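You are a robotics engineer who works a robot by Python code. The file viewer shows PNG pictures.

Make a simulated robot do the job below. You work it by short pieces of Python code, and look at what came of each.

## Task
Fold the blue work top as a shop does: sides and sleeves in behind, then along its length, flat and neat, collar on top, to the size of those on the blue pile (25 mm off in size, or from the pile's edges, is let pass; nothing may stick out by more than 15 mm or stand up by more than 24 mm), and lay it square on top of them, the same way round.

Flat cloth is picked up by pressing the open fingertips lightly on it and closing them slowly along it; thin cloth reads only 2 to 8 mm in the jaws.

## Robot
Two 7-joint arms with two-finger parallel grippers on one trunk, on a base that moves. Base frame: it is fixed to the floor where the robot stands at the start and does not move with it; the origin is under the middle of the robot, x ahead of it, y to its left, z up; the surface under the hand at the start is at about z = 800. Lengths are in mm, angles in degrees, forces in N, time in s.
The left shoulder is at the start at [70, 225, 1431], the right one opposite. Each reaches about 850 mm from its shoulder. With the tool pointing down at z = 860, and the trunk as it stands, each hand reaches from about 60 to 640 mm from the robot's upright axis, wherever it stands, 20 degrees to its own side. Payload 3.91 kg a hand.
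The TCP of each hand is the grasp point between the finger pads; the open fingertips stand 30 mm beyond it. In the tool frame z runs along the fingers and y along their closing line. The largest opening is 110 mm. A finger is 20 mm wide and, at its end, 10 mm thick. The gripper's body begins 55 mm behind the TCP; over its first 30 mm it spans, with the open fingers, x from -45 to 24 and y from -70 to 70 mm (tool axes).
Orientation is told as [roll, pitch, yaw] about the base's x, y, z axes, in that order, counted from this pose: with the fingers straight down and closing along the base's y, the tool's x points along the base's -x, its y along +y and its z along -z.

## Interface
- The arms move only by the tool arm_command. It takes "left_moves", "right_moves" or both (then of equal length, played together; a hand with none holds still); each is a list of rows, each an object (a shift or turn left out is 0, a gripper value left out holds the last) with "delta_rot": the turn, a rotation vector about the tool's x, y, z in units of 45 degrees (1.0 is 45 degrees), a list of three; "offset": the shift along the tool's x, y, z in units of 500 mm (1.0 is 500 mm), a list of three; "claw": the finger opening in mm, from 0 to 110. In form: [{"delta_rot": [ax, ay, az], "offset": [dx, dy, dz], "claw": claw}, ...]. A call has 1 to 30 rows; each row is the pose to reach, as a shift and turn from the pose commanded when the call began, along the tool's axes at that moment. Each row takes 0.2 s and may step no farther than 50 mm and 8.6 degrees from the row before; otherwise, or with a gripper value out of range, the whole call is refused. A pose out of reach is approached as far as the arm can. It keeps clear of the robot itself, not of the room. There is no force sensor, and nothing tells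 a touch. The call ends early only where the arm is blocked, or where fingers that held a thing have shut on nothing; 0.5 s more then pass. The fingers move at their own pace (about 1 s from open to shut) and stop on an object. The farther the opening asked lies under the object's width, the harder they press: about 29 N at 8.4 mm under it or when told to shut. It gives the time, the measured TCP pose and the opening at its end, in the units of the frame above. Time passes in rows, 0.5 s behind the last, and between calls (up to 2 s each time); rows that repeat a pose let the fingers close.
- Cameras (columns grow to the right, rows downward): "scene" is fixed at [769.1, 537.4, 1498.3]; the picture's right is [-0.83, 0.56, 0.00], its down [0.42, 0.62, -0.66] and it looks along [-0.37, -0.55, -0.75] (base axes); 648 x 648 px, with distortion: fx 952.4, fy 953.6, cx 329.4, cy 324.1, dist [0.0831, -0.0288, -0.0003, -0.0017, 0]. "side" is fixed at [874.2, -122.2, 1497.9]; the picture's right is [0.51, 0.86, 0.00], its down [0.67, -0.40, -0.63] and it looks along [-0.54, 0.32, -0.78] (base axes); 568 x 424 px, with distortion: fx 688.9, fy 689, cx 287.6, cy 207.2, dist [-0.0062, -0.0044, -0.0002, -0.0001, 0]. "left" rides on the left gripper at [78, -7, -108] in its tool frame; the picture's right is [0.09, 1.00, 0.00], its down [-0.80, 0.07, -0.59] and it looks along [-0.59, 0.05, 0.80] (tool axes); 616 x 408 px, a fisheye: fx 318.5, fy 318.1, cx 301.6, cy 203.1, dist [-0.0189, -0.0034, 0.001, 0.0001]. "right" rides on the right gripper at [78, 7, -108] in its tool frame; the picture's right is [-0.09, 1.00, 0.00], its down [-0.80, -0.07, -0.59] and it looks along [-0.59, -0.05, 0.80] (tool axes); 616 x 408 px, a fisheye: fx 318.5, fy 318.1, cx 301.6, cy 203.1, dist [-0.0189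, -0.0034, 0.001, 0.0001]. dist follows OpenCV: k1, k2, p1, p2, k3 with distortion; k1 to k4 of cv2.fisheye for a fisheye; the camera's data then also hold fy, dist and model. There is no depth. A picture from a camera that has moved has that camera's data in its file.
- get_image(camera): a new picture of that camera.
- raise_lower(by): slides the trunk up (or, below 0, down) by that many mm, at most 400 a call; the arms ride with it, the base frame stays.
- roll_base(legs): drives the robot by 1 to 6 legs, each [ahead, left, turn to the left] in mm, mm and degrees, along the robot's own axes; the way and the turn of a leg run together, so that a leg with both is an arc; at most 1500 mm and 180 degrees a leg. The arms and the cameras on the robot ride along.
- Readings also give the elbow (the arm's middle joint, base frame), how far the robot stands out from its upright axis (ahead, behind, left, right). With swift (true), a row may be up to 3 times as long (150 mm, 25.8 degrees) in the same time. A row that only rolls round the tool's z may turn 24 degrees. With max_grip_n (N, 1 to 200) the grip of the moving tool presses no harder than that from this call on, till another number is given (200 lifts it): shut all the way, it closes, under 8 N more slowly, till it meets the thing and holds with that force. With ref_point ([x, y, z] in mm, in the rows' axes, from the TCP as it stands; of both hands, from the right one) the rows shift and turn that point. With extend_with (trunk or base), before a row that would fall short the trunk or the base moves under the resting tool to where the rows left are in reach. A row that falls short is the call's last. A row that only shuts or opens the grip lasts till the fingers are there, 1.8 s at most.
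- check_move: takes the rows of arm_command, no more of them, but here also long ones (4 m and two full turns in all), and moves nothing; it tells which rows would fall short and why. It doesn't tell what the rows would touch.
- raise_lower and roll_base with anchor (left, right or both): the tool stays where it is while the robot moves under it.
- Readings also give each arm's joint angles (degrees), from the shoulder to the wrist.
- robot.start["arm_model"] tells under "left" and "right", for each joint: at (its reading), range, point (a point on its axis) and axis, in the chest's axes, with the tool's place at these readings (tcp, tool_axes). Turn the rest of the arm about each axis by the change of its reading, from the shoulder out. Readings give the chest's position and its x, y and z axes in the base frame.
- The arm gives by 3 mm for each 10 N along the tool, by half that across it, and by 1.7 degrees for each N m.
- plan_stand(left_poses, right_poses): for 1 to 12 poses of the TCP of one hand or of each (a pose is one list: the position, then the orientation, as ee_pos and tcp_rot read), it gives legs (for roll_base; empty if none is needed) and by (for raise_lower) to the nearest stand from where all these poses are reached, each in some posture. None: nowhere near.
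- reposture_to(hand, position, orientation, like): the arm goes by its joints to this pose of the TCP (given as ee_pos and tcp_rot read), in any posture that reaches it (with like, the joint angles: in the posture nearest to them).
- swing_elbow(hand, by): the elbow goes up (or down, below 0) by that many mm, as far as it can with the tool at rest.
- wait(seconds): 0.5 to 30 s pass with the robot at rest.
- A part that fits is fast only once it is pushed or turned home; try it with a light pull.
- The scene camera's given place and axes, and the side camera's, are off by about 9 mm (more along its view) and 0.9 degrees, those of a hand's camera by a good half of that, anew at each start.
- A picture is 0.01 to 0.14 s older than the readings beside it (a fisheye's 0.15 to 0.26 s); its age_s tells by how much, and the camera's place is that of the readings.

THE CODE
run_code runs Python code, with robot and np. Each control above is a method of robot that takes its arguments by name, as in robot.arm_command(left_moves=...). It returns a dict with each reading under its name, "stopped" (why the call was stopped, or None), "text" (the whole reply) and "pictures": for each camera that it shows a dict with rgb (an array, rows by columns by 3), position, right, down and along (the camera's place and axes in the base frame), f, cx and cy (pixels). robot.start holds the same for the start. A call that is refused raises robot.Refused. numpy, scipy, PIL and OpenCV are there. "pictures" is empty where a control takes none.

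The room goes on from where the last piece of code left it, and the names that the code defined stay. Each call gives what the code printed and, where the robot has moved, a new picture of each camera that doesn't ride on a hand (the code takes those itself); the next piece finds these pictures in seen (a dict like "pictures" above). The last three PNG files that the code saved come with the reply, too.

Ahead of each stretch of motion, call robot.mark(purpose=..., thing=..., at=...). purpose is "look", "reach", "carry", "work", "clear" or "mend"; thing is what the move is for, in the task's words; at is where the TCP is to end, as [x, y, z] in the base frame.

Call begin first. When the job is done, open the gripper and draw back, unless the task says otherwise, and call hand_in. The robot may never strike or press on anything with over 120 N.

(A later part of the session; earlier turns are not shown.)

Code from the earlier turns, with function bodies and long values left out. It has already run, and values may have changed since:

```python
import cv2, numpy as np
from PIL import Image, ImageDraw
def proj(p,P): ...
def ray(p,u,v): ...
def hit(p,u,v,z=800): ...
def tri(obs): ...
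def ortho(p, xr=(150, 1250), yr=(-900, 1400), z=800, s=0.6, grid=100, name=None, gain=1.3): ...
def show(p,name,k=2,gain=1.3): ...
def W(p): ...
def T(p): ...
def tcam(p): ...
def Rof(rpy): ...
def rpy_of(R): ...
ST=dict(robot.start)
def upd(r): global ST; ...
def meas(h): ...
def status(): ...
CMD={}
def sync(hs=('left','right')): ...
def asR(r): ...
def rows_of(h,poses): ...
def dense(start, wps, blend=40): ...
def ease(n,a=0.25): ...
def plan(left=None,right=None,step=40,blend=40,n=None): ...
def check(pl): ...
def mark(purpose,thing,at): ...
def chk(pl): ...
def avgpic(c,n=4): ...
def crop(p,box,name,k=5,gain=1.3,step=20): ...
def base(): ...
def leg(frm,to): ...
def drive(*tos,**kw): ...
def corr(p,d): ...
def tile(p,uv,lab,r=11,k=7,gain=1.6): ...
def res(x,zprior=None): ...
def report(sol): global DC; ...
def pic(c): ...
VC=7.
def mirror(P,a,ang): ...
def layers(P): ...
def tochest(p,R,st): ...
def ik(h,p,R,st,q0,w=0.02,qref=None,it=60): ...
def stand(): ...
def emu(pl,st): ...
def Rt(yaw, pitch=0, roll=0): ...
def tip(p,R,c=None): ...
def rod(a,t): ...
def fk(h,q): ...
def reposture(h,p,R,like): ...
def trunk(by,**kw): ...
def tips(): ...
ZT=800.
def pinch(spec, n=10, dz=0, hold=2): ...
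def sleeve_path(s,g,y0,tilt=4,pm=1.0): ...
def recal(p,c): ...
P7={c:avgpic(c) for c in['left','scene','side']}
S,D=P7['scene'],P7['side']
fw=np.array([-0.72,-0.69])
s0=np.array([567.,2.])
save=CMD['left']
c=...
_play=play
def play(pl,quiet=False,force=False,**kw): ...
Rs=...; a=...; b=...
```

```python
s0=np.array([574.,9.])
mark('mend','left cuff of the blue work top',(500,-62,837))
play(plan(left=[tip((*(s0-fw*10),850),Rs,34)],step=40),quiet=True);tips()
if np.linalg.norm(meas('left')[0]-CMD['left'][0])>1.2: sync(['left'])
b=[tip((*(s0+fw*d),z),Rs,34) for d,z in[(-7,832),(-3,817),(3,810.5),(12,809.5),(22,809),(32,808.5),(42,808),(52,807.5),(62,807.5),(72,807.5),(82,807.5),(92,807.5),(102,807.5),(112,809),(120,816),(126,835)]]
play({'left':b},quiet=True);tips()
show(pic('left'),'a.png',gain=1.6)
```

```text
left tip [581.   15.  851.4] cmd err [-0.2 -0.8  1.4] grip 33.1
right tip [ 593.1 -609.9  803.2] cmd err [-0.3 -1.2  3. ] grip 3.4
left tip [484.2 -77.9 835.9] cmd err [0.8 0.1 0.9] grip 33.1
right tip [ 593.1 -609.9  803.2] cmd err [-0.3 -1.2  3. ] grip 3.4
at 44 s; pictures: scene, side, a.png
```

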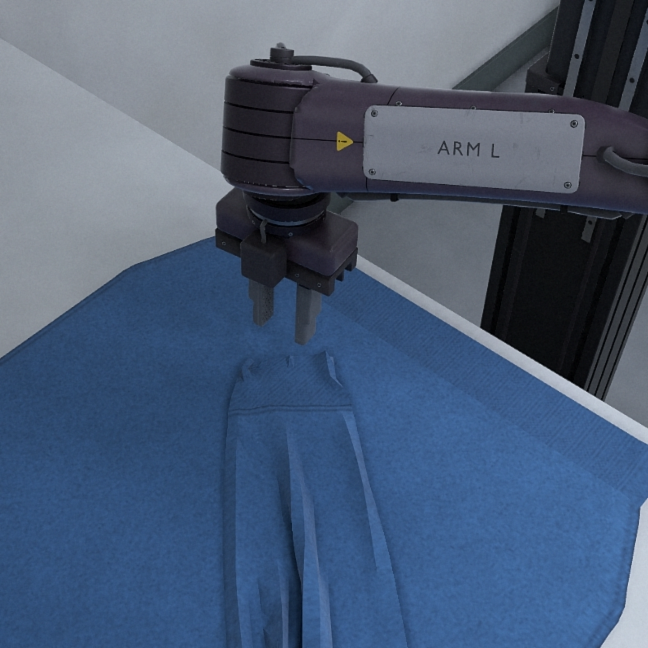

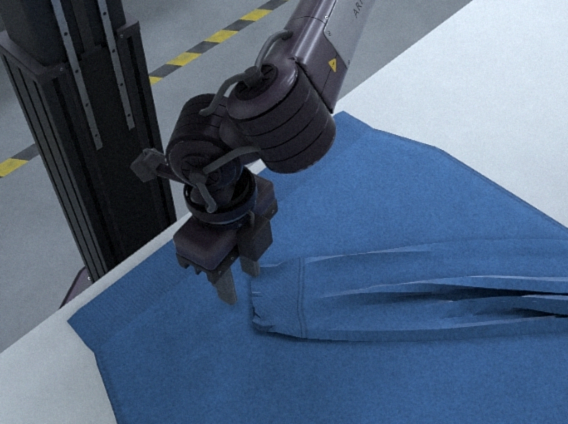

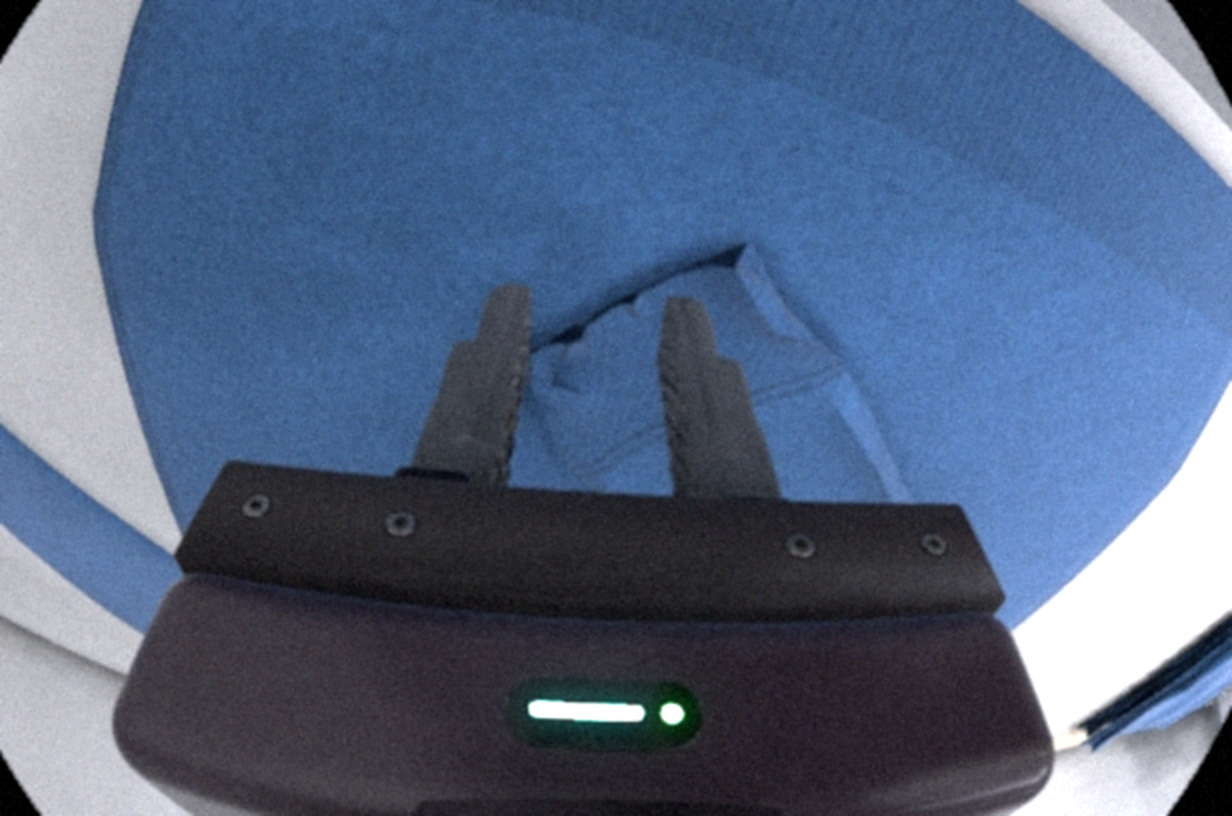

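```python
def arc_path(s,g,y0,tilt=4,k=0.93,pm=20,zend=16):
    g=np.array(g,float);a=np.array([743,VC+s*278]);e=mirror(g[None],a,-s*tilt)[0];y1=-2*s*tilt-y0;w=[];Rr=np.linalg.norm(e-g)/2
    for th in(8,20,35,50,65,80,95,110,125,140,155,168):
        f=(1-np.cos(np.radians(th)))/2;p=g+(e-g)*(0.012+0.976*f);h=k*Rr*np.sin(np.radians(th))
        w.append(tip((p[0],p[1],ZT+h+3),Rt(y0+(y1-y0)*th/180,-4-pm*np.sin(np.radians(th)))))
    p=g+(e-g)*0.992;w.append(tip((p[0],p[1],ZT+zend),Rt(y1,-4)))
    return e,w
for pm in(20,12,28):
    er,wr=arc_path(-1,(592,-610),-42,pm=pm)
    plR=plan(right=wr,step=43,blend=15)['right']
    plL=plan(left=[((500,-30,950),Rt(5,-8),40),((560,170,1050),Rt(-2,-12),50),((600,340,1090),Rt(-5,-16),60)],step=42)['left']
    plL=plL+[plL[-1]]*(len(plR)-len(plL));pl={'left':plL,'right':plR}
    t=chk(pl);print(pm,len(plR),t)
    if 'every' in t: break
```

```text
20 28 left hand would fall short: row 10, 11, 12, 13, 14, 15, 16, 17, 18, 19, 20, 21, 22, 23, 24, 25, 26, 27, 28 (row 10: the arm would meet the robot's body; short by 39.0 mm and 1.0 degrees; another posture of the arm reaches the last pose; with extend_with the robot looks for a place from which the rows are in reach)
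12 28 left hand would fall short: row 10, 11, 12, 13, 14, 15, 16, 17, 18, 19, 20, 21, 22, 23, 24, 25, 26, 27, 28 (row 10: the arm would meet the robot's body; short by 39.0 mm and 1.0 degrees; another posture of the arm reaches the last pose; with extend_with the robot looks for a place from which the rows are in reach)
28 28 left hand would fall short: row 10, 11, 12, 13, 14, 15, 16, 17, 18, 19, 20, 21, 22, 23, 24, 25, 26, 27, 28 (row 10: the arm would meet the robot's body; short by 39.0 mm and 1.0 degrees; another posture of the arm reaches the last pose; with extend_with the robot looks for a place from which the rows are in reach)
at 44 s; pictures: scene, side
```

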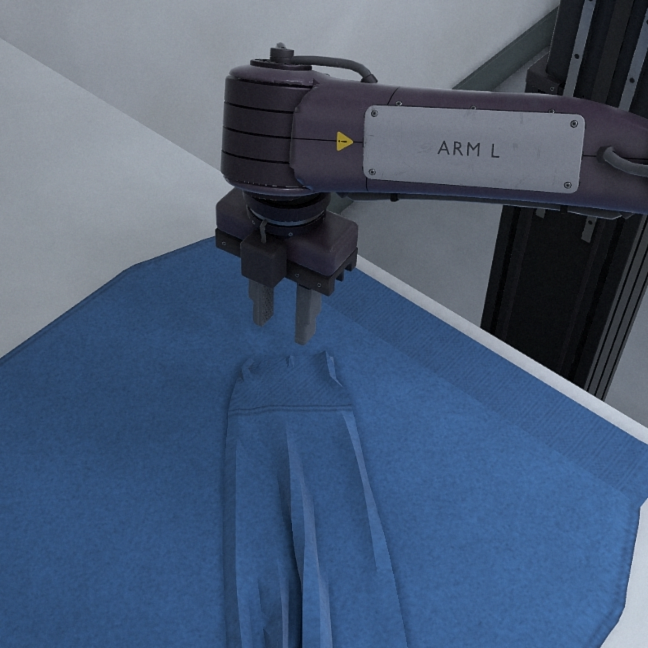

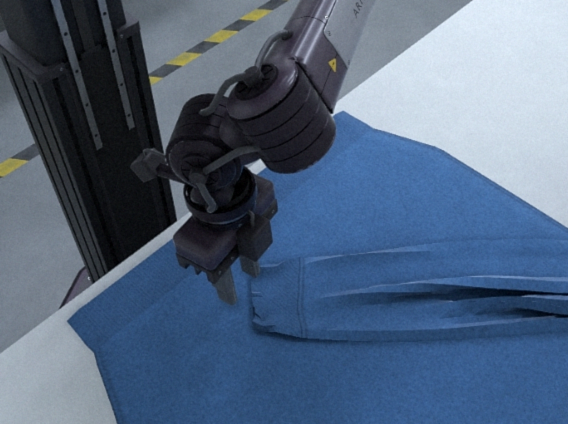

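```python
status()
er,wr=arc_path(-1,(592,-610),-42,pm=18)
plR=plan(right=wr,step=43,blend=15)['right']
for w in([((520,-20,910),Rt(0,-8),40),((580,200,960),Rt(-10,-12),50),((620,380,1040),Rt(-10,-20),60)],
         [((520,-20,910),Rt(0,-8),40),((600,250,940),Rt(-10,-12),50),((640,400,1000),Rt(-10,-20),60)]):
    plL=plan(left=w,step=42)['left'];plL=plL+[plL[-1]]*(len(plR)-len(plL));pl={'left':plL,'right':plR}
    t=chk(pl);print(len(plR),t)
    if 'every' in t: break
```

```text
left [481.5 -78.3 865.8] [-0.1 -5.1 10.3] grip 33.1 q [31.2, 1.7, -75.0, 75.7, -73.8, -63.6, 156.0] elbow [ 408.  219. 1142.]
right [ 591.5 -608.1  833.1] [ -0.2  -4.6 -44.3] grip 3.4 q [40.1, 48.9, -54.2, 21.6, -55.0, -6.4, 94.1] elbow [ 383. -436. 1243.]
t 43.9 base [173.4   4.6] -0.6 chest z 1395.9 stopped None
28 every row is in reach
at 44 s; pictures: scene, side
```

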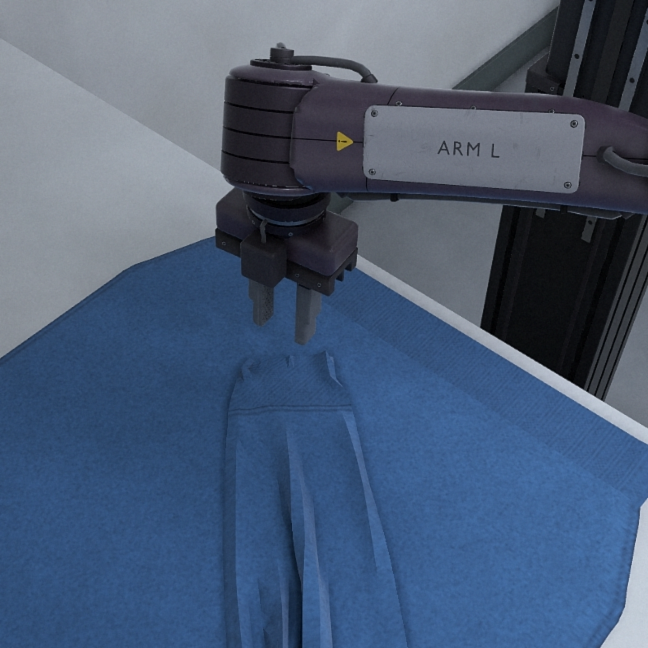

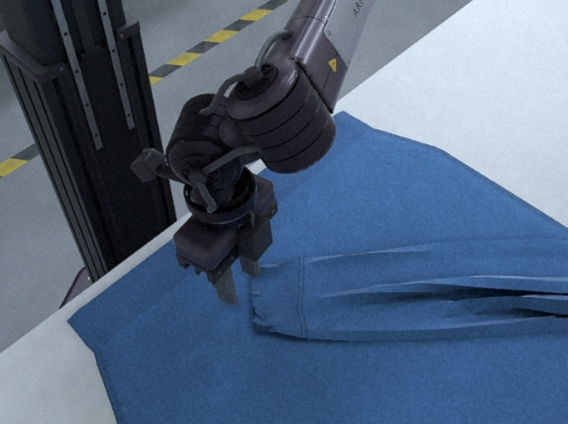

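```python
mark('work','right sleeve of the blue work top',plR[-1][0])
play(pl);tips()
P8={c:pic(c) for c in['left','right']}
show(P8['left'],'a.png',gain=1.6);show(P8['right'],'b.png',gain=1.6)
```

```text
left [ 619.1  380.9 1037.8] [ -0.3 -19.7  -9.8] grip 60.1 q [44.3, 85.6, -63.6, 113.2, -53.6, -15.2, 101.8] elbow [ 287.  529. 1372.]
right [546.6  37.3 848.3] [ 0.3 -3.8 49.8] grip 3.3 q [63.6, 4.9, -113.5, 76.7, -54.9, -21.2, 109.8] elbow [ 508. -229. 1254.]
t 50.6 base [173.4   4.7] -0.6 chest z 1394.8 stopped None
left tip [ 629.   379.  1009.6] cmd err [-0.9  0.9 -2.2] grip 60.1
right tip [547.7  38.9 818.4] cmd err [1.3 0.5 2.4] grip 3.3
at 51 s; pictures: scene, side, a.png, b.png
```

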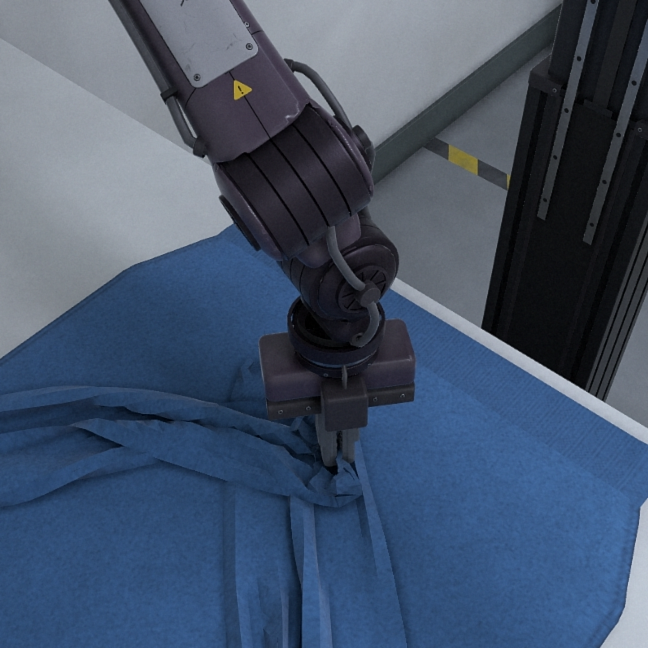

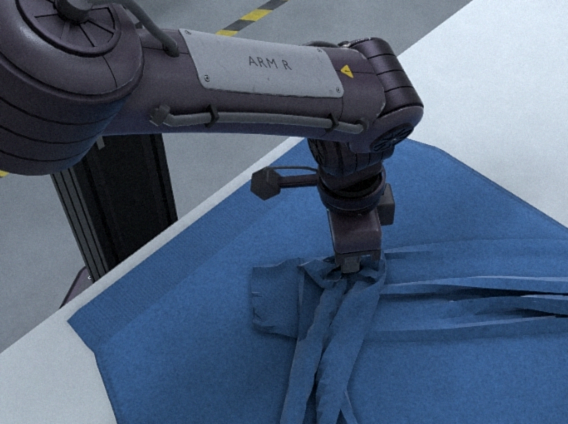

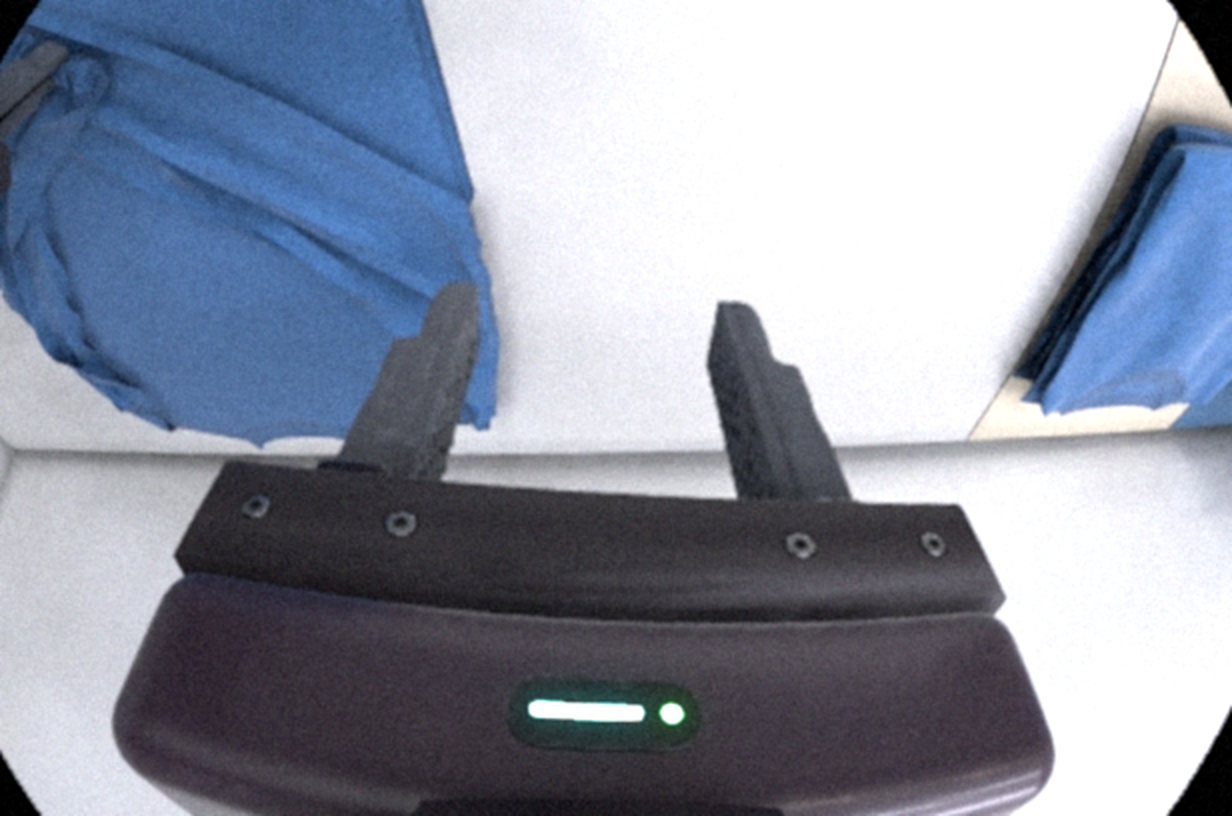

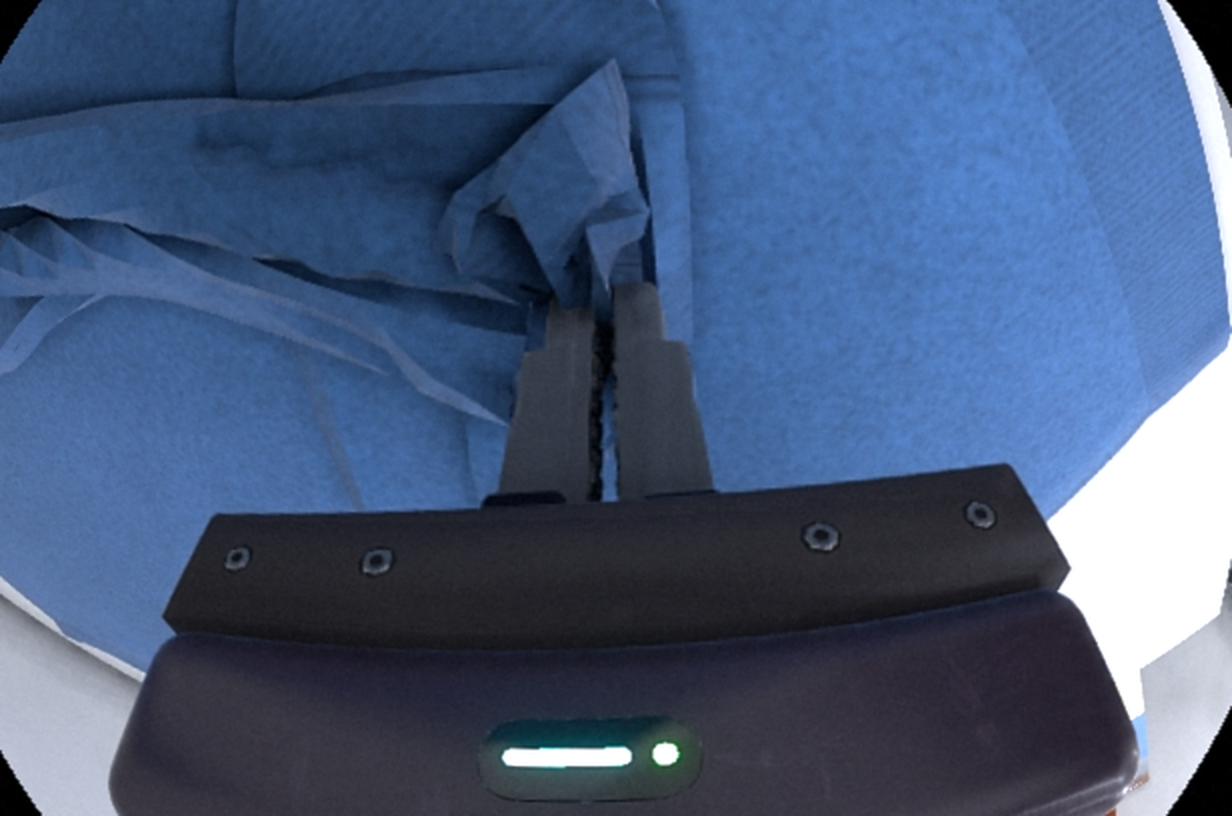

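```python
P8.update({c:avgpic(c) for c in['scene','side','left']})
a=ortho(P8['scene'],xr=(450,850),yr=(-300,150),z=810,s=1.5,grid=50,gain=1.9);b=ortho(P8['side'],xr=(450,850),yr=(-300,150),z=810,s=1.5,grid=50,gain=1.9)
Image.fromarray(np.hstack([a,b])).save('a.png')
ortho(P8['left'],xr=(500,1100),yr=(-400,350),z=806,s=1.5,grid=50,name='b.png',gain=1.8)
crop(P8['scene'],(0,340,380,540),'c.png',k=3.5,gain=1.9)
```

```text
at 51 s; pictures: a.png, b.png, c.png
```

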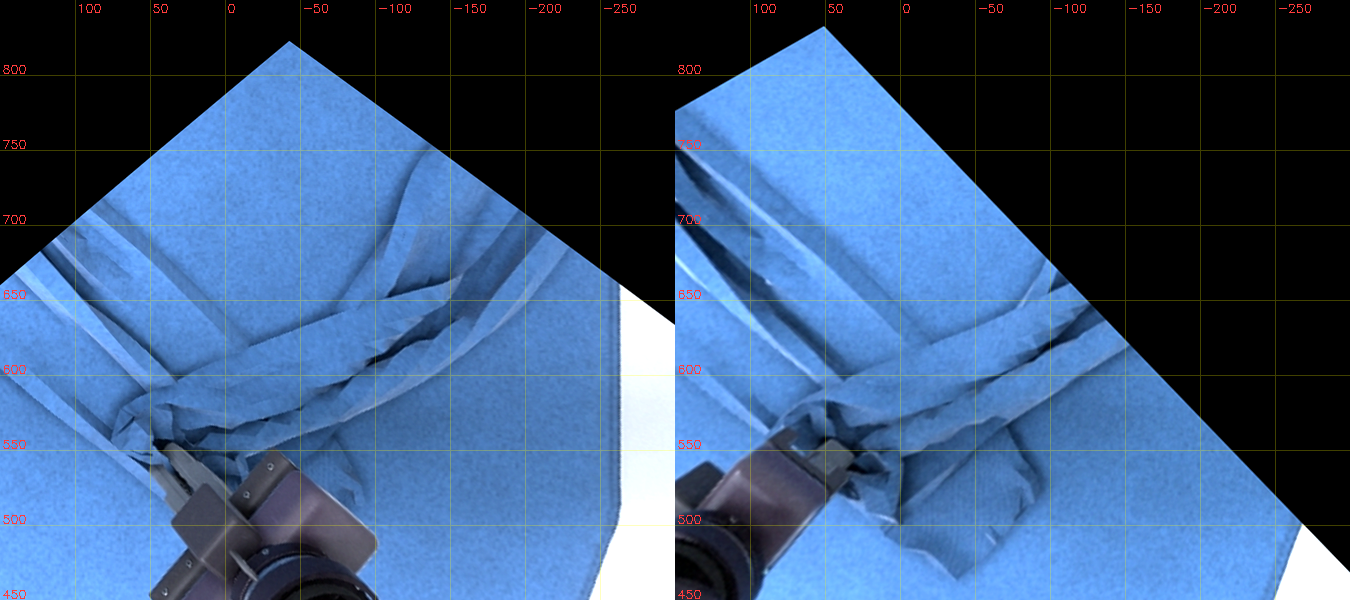

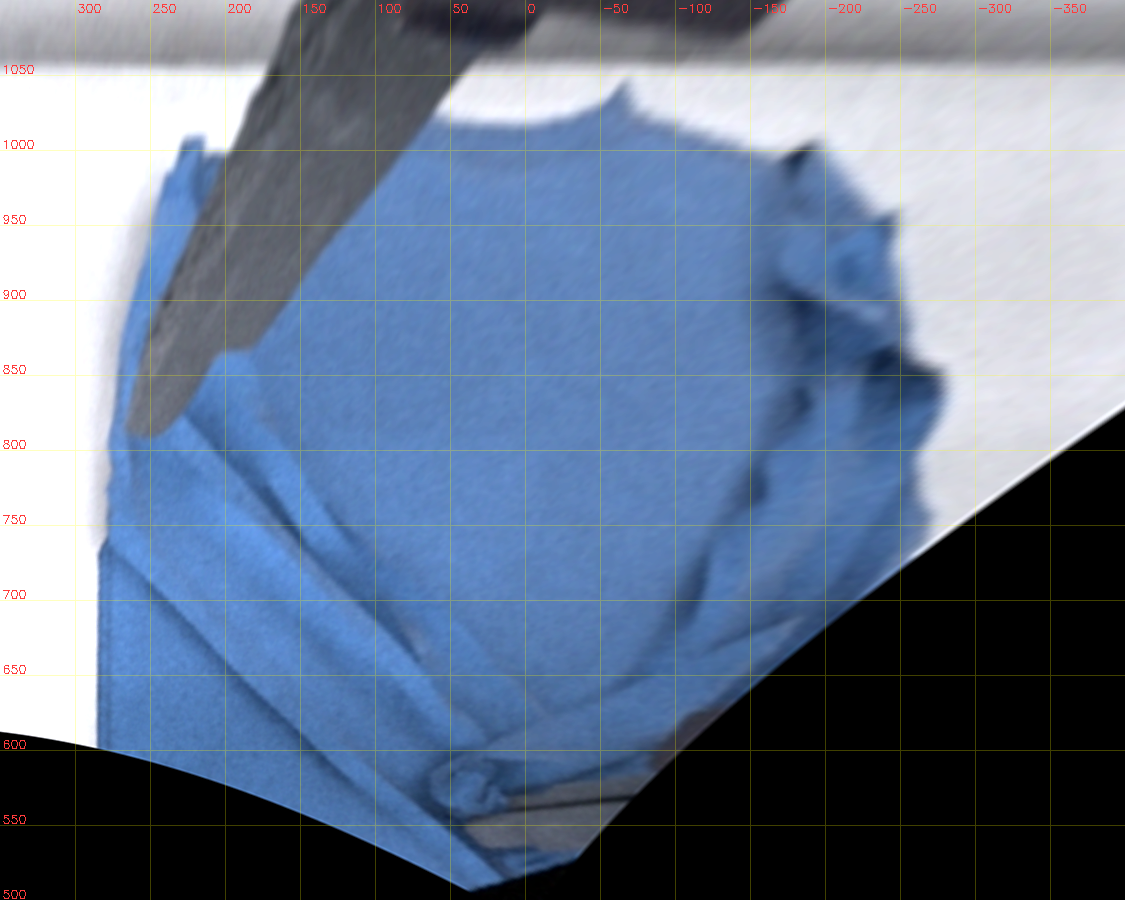

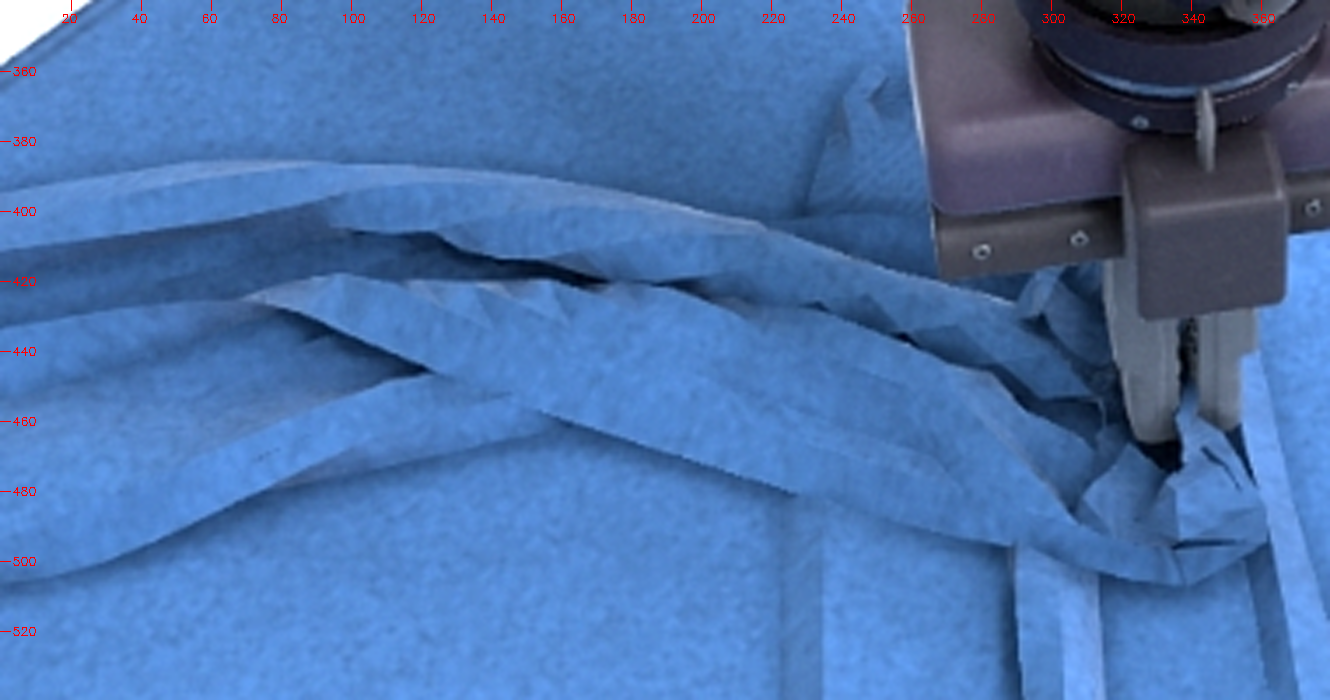

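```python
p,R,c=CMD['right'];t0=(p+30*R[:,2])[:2];fw=np.array([-0.74,0.67])
seq=[tip((*(t0+fw*d),z),R,cl) for d,z,cl in[(-2,814,12),(-5,812,22),(-3,810.5,28),(6,809.5,28),(16,809,28),(27,808.5,28),(38,808,28),(49,807,28),(60,806.5,28),(71,806,28),(82,806,28),(93,806,28),(103,808,28),(110,818,28),(114,840,28)]]
save=CMD['right'];CMD['right']=list(seq[-1])
for w in([((500,60,920),Rt(35,-8),34),((590,-120,990),Rt(10,-14),50),((630,-220,1030),Rt(5,-16),60)],):
    rest=plan(right=w,step=42)['right']
CMD['right']=save
pl={'right':seq+rest};print(len(pl['right']))
mark('clear','right sleeve of the blue work top',(630,-220,1030))
play(pl)
P9={c:avgpic(c) for c in['right','scene','side']}
show(P9['right'],'a.png',gain=1.6)
ortho(P9['right'],xr=(550,1100),yr=(-400,350),z=806,s=1.6,grid=50,name='b.png',gain=1.8)
```

```text
28
left [ 619.1  380.3 1038. ] [ -0.3 -19.7  -9.8] grip 60.1 q [44.2, 85.6, -63.7, 113.0, -53.4, -15.0, 101.6] elbow [ 287.  529. 1372.]
right [ 631.7 -220.2 1030.9] [  0.3 -15.4   4.9] grip 60.3 q [76.9, 58.3, -95.6, 112.9, -65.4, -23.8, 134.0] elbow [ 408. -466. 1354.]
t 57.4 base [173.4   4.6] -0.6 chest z 1394.9 stopped None
at 57 s; pictures: scene, side, a.png, b.png
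```

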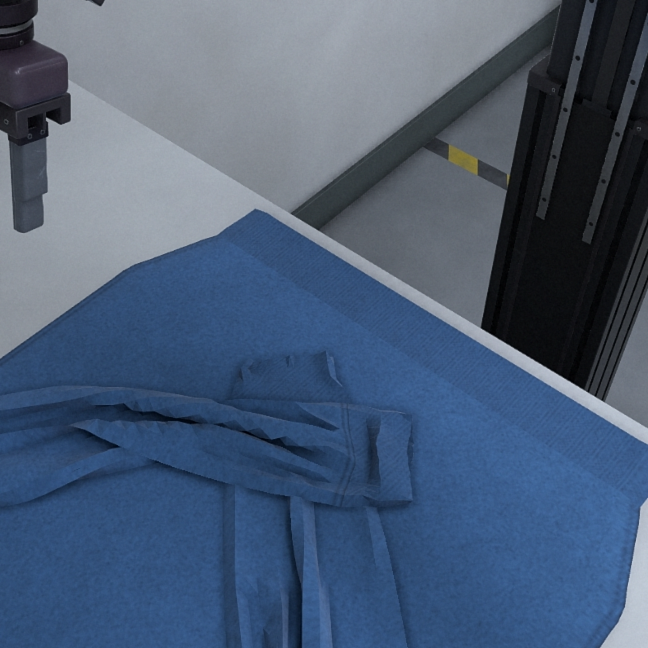

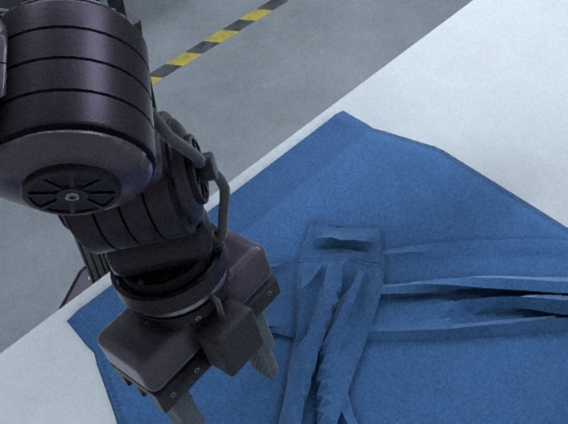

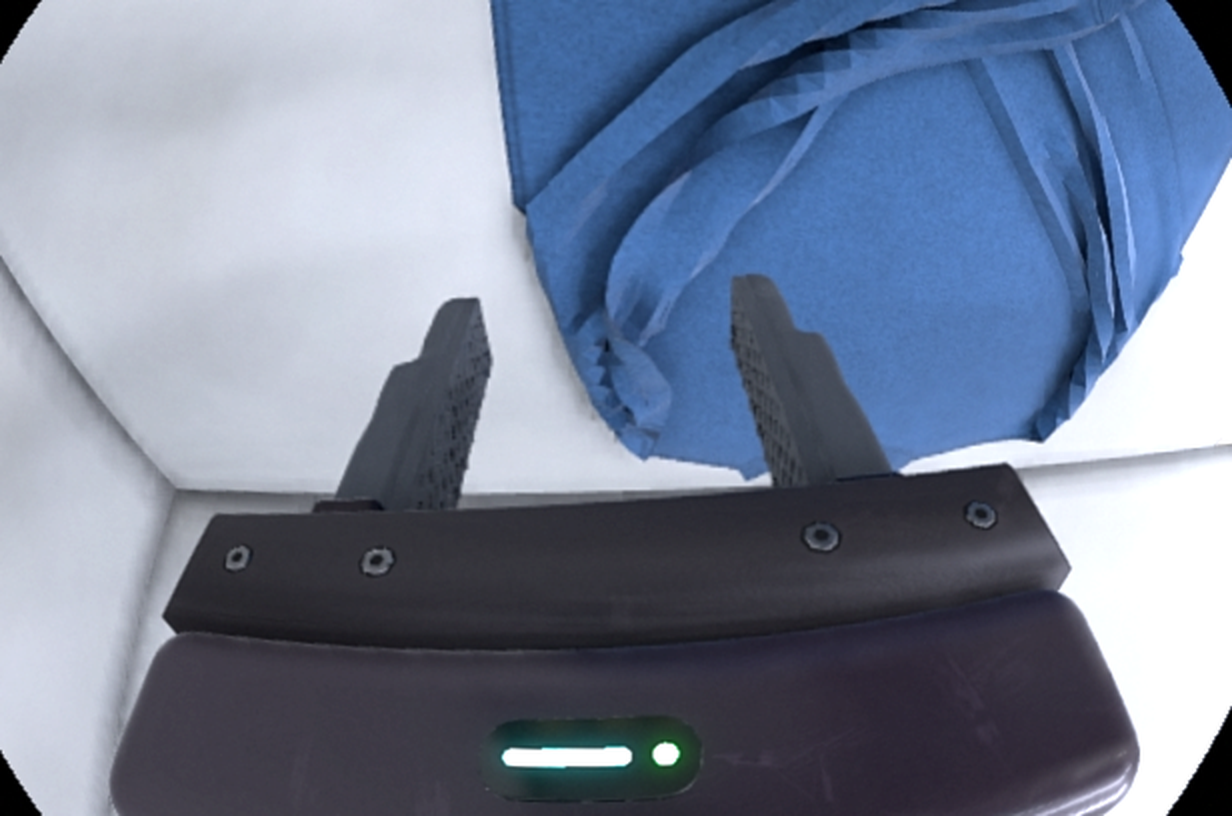

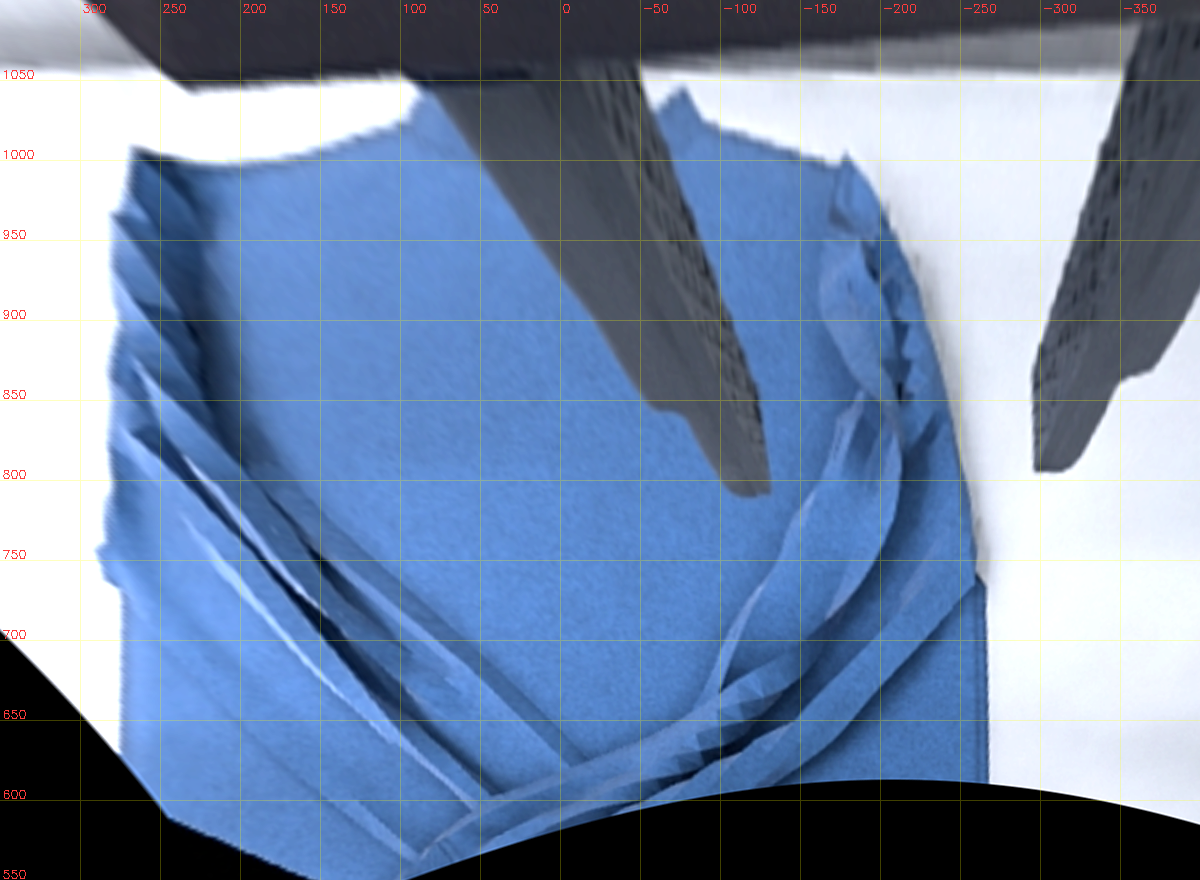

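```python
from scipy import ndimage as ndi
def ogray(p,xr,yr,z,s):
    H=int((xr[1]-xr[0])*s);Wd=int((yr[1]-yr[0])*s);X=xr[1]-np.arange(H)/s;Y=yr[1]-np.arange(Wd)/s
    P=np.stack([X[:,None]+0*Y[None],0*X[:,None]+Y[None],np.full((H,Wd),float(z))],-1);uv=proj(p,P).astype(np.float32)
    g=p['rgb'].astype(np.float32);blue=((g[...,2]>g[...,0]*1.3)).astype(np.float32)
    return cv2.remap(np.log(g[...,1]+g[...,2]+5),uv[...,0],uv[...,1],cv2.INTER_LINEAR,borderValue=0),cv2.remap(blue,uv[...,0],uv[...,1],cv2.INTER_LINEAR)>0.9
def sweep(ps,xr,yr,zs,s=0.8,win=7,hp=5,name=None,zr=None):
    sc=[]
    for z in zs:
        F=[]
        for p in ps:
            g,m=ogray(p,xr,yr,z,s);mf=m.astype(np.float32);g=cv2.GaussianBlur(g*mf,(0,0),0.8)/(cv2.GaussianBlur(mf,(0,0),0.8)+1e-6)
            f=(g-cv2.GaussianBlur(g*mf,(0,0),hp*s)/(cv2.GaussianBlur(mf,(0,0),hp*s)+1e-6))*mf;F.append((f,m))
        tot=0;cnt=0
        for i in range(len(F)):
            for j in range(i):
                (a,ma),(b,mb)=F[i],F[j];G=lambda x:cv2.GaussianBlur(x,(0,0),win*s);m=ma&mb
                tot=tot+G(a*b*m)/np.sqrt(G(a*a*m)*G(b*b*m)+1e-10)*m;cnt=cnt+m
        sc.append(tot/np.maximum(cnt,1))
    sc=np.array(sc);Z=np.array(zs,float)[sc.argmax(0)];Q=sc.max(0)
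    zr=zr or (zs[0],zs[-1])
    im=cv2.applyColorMap(np.clip((Z-zr[0])/(zr[1]-zr[0])*255,0,255).astype(np.uint8),cv2.COLORMAP_JET)[...,::-1].copy();im[Q<0.3]=0
    k=1.6/s;im=cv2.resize(im,None,fx=k,fy=k,interpolation=0)
    for x in range(int(xr[0]//40+1)*40,int(xr[1])-5,40):
        for y in range(int(yr[0]//40+1)*40,int(yr[1])-5,40):
            r,c=int((xr[1]-x)*s),int((yr[1]-y)*s)
            if r<Z.shape[0] and c<Z.shape[1] and Q[r,c]>0.3: cv2.putText(im,'%d'%(Z[r,c]-800),(int(c*k)-8,int(r*k)+4),0,0.42,(255,255,255),1)
        cv2.putText(im,str(x),(2,int((xr[1]-x)*1.6)+4),0,0.4,(255,120,120),1)
    for y in range(int(yr[0]//40+1)*40,int(yr[1])-5,40): cv2.putText(im,str(y),(int((yr[1]-y)*1.6)-12,12),0,0.4,(255,120,120),1)
    if name: Image.fromarray(im).save(name)
    return Z,Q
P9['left']=avgpic('left')
Z,Q=sweep([P9['scene'],P9['side']],(400,830),(-280,300),np.arange(796,840,1.0),name='a.png')
Z,Q=sweep([P9['left'],P9['right']],(550,1060),(-300,320),np.arange(796,850,1.5),name='b.png',win=9,hp=9)
ortho(P9['left'],xr=(550,1100),yr=(-400,350),z=806,s=1.6,grid=50,name='c.png',gain=1.8)
```

```text
at 57 s; pictures: a.png, b.png, c.png
```

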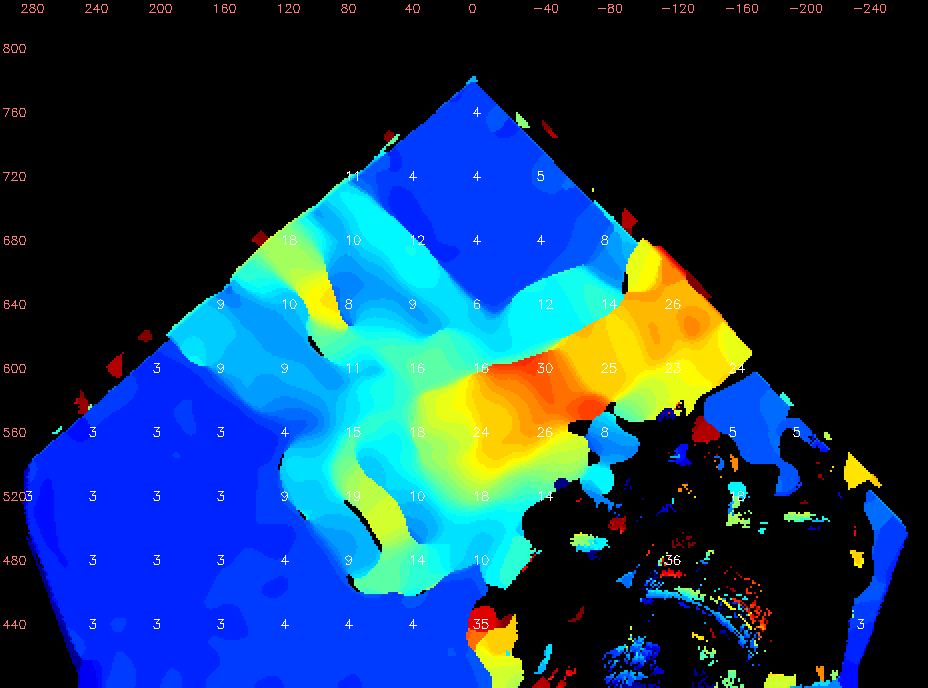

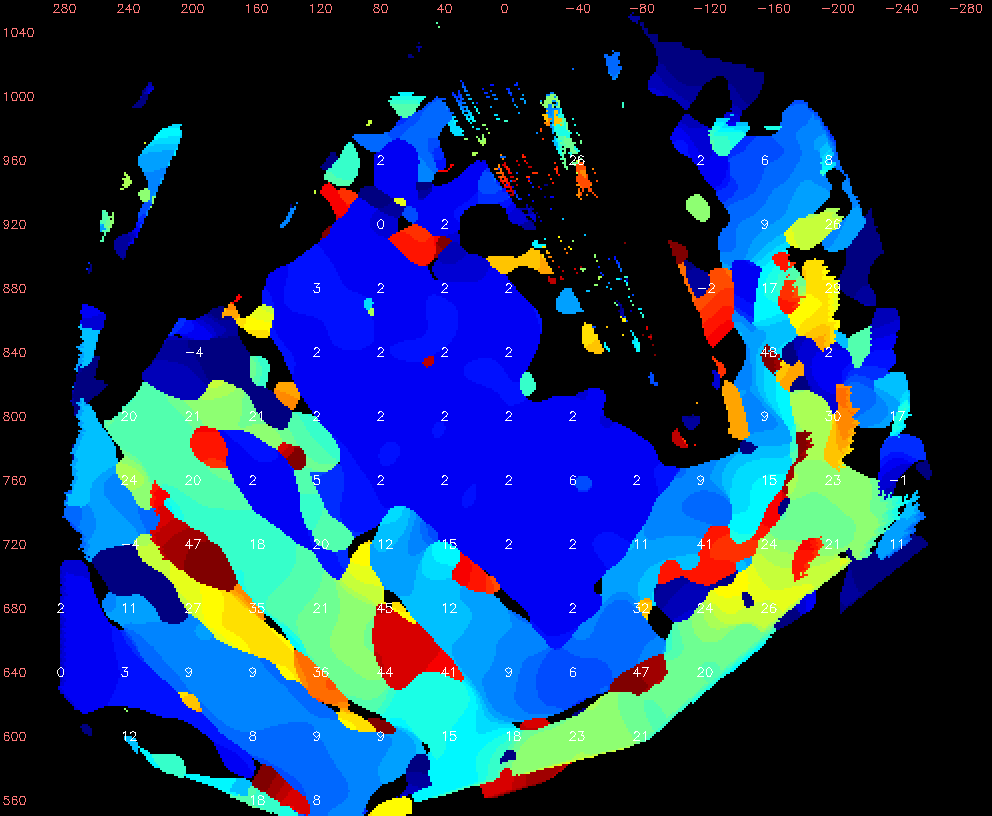

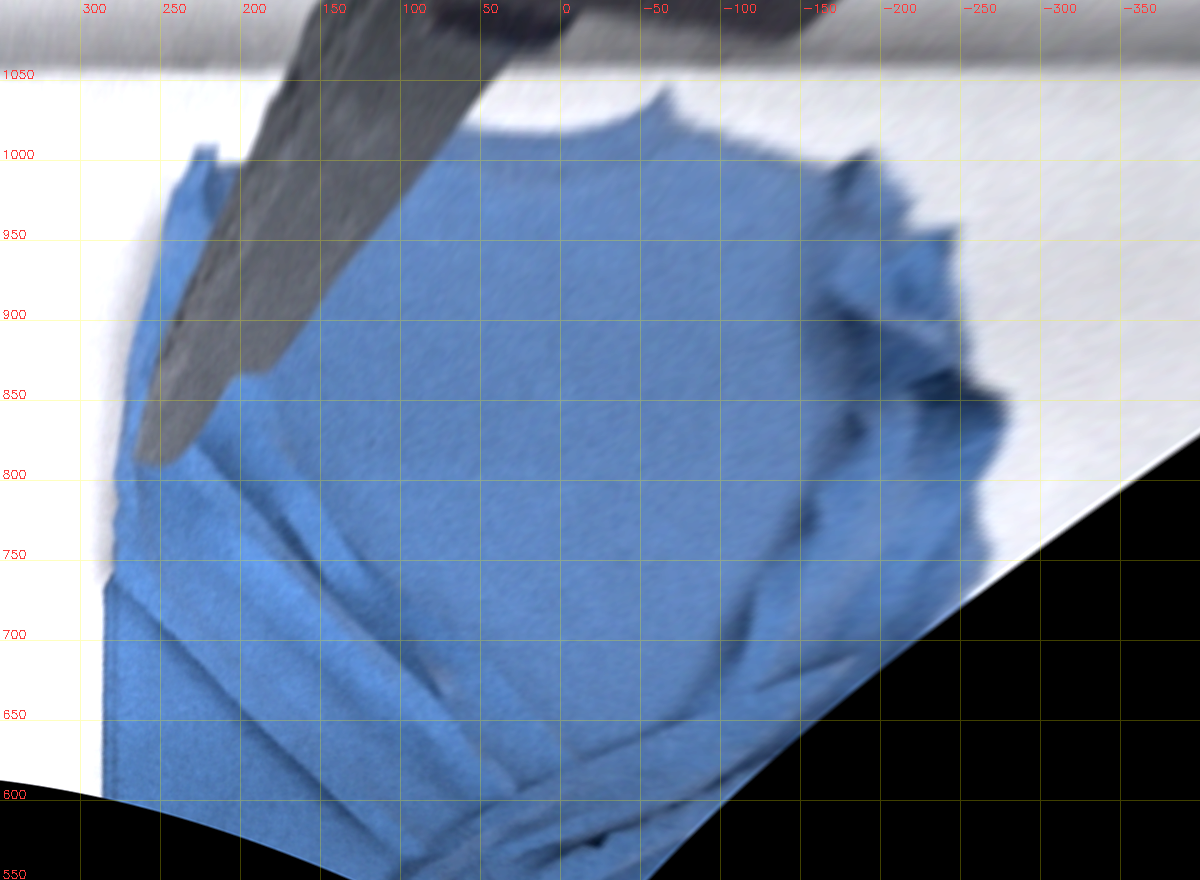

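```python
mark('reach','sleeve caps of the blue work top',(760,-220,1030))
drive((305,7,0))
Pa={c:avgpic(c) for c in['left','right']}
trunk(-85)
Pb={c:avgpic(c) for c in['left','right','scene','side']}
show(Pa['right'],'a.png',gain=1.7);show(Pb['right'],'b.png',gain=1.7);show(Pb['left'],'c.png',gain=1.7)
```

```text
left [ 748.   386.4 1038.2] [ -0.2 -19.9  -9.3] grip 60.1 q [44.2, 85.8, -63.7, 113.2, -53.1, -15.0, 101.6] elbow [ 413.  531. 1373.]
right [ 765.3 -214.  1030.2] [  0.2 -15.7   5.4] grip 60.3 q [76.8, 58.5, -95.7, 113.1, -65.2, -24.2, 134.1] elbow [ 543. -462. 1353.]
t 59.5 base [306.6  13.2] 0.0 chest z 1394.9 stopped None
left [747.1 386.  954.2] [ -0.2 -20.   -9.3] grip 60.1 q [45.6, 85.9, -64.7, 113.3, -53.4, -15.0, 101.8] elbow [ 413.  531. 1287.]
right [ 765.  -214.1  946.7] [  0.2 -15.8   5.4] grip 60.3 q [77.5, 58.4, -96.0, 113.2, -65.3, -23.9, 134.3] elbow [ 544. -462. 1269.]
t 61.2 base [306.5  13.2] 0.0 chest z 1308.5 stopped None
at 61 s; pictures: scene, side, a.png, b.png, c.png
```

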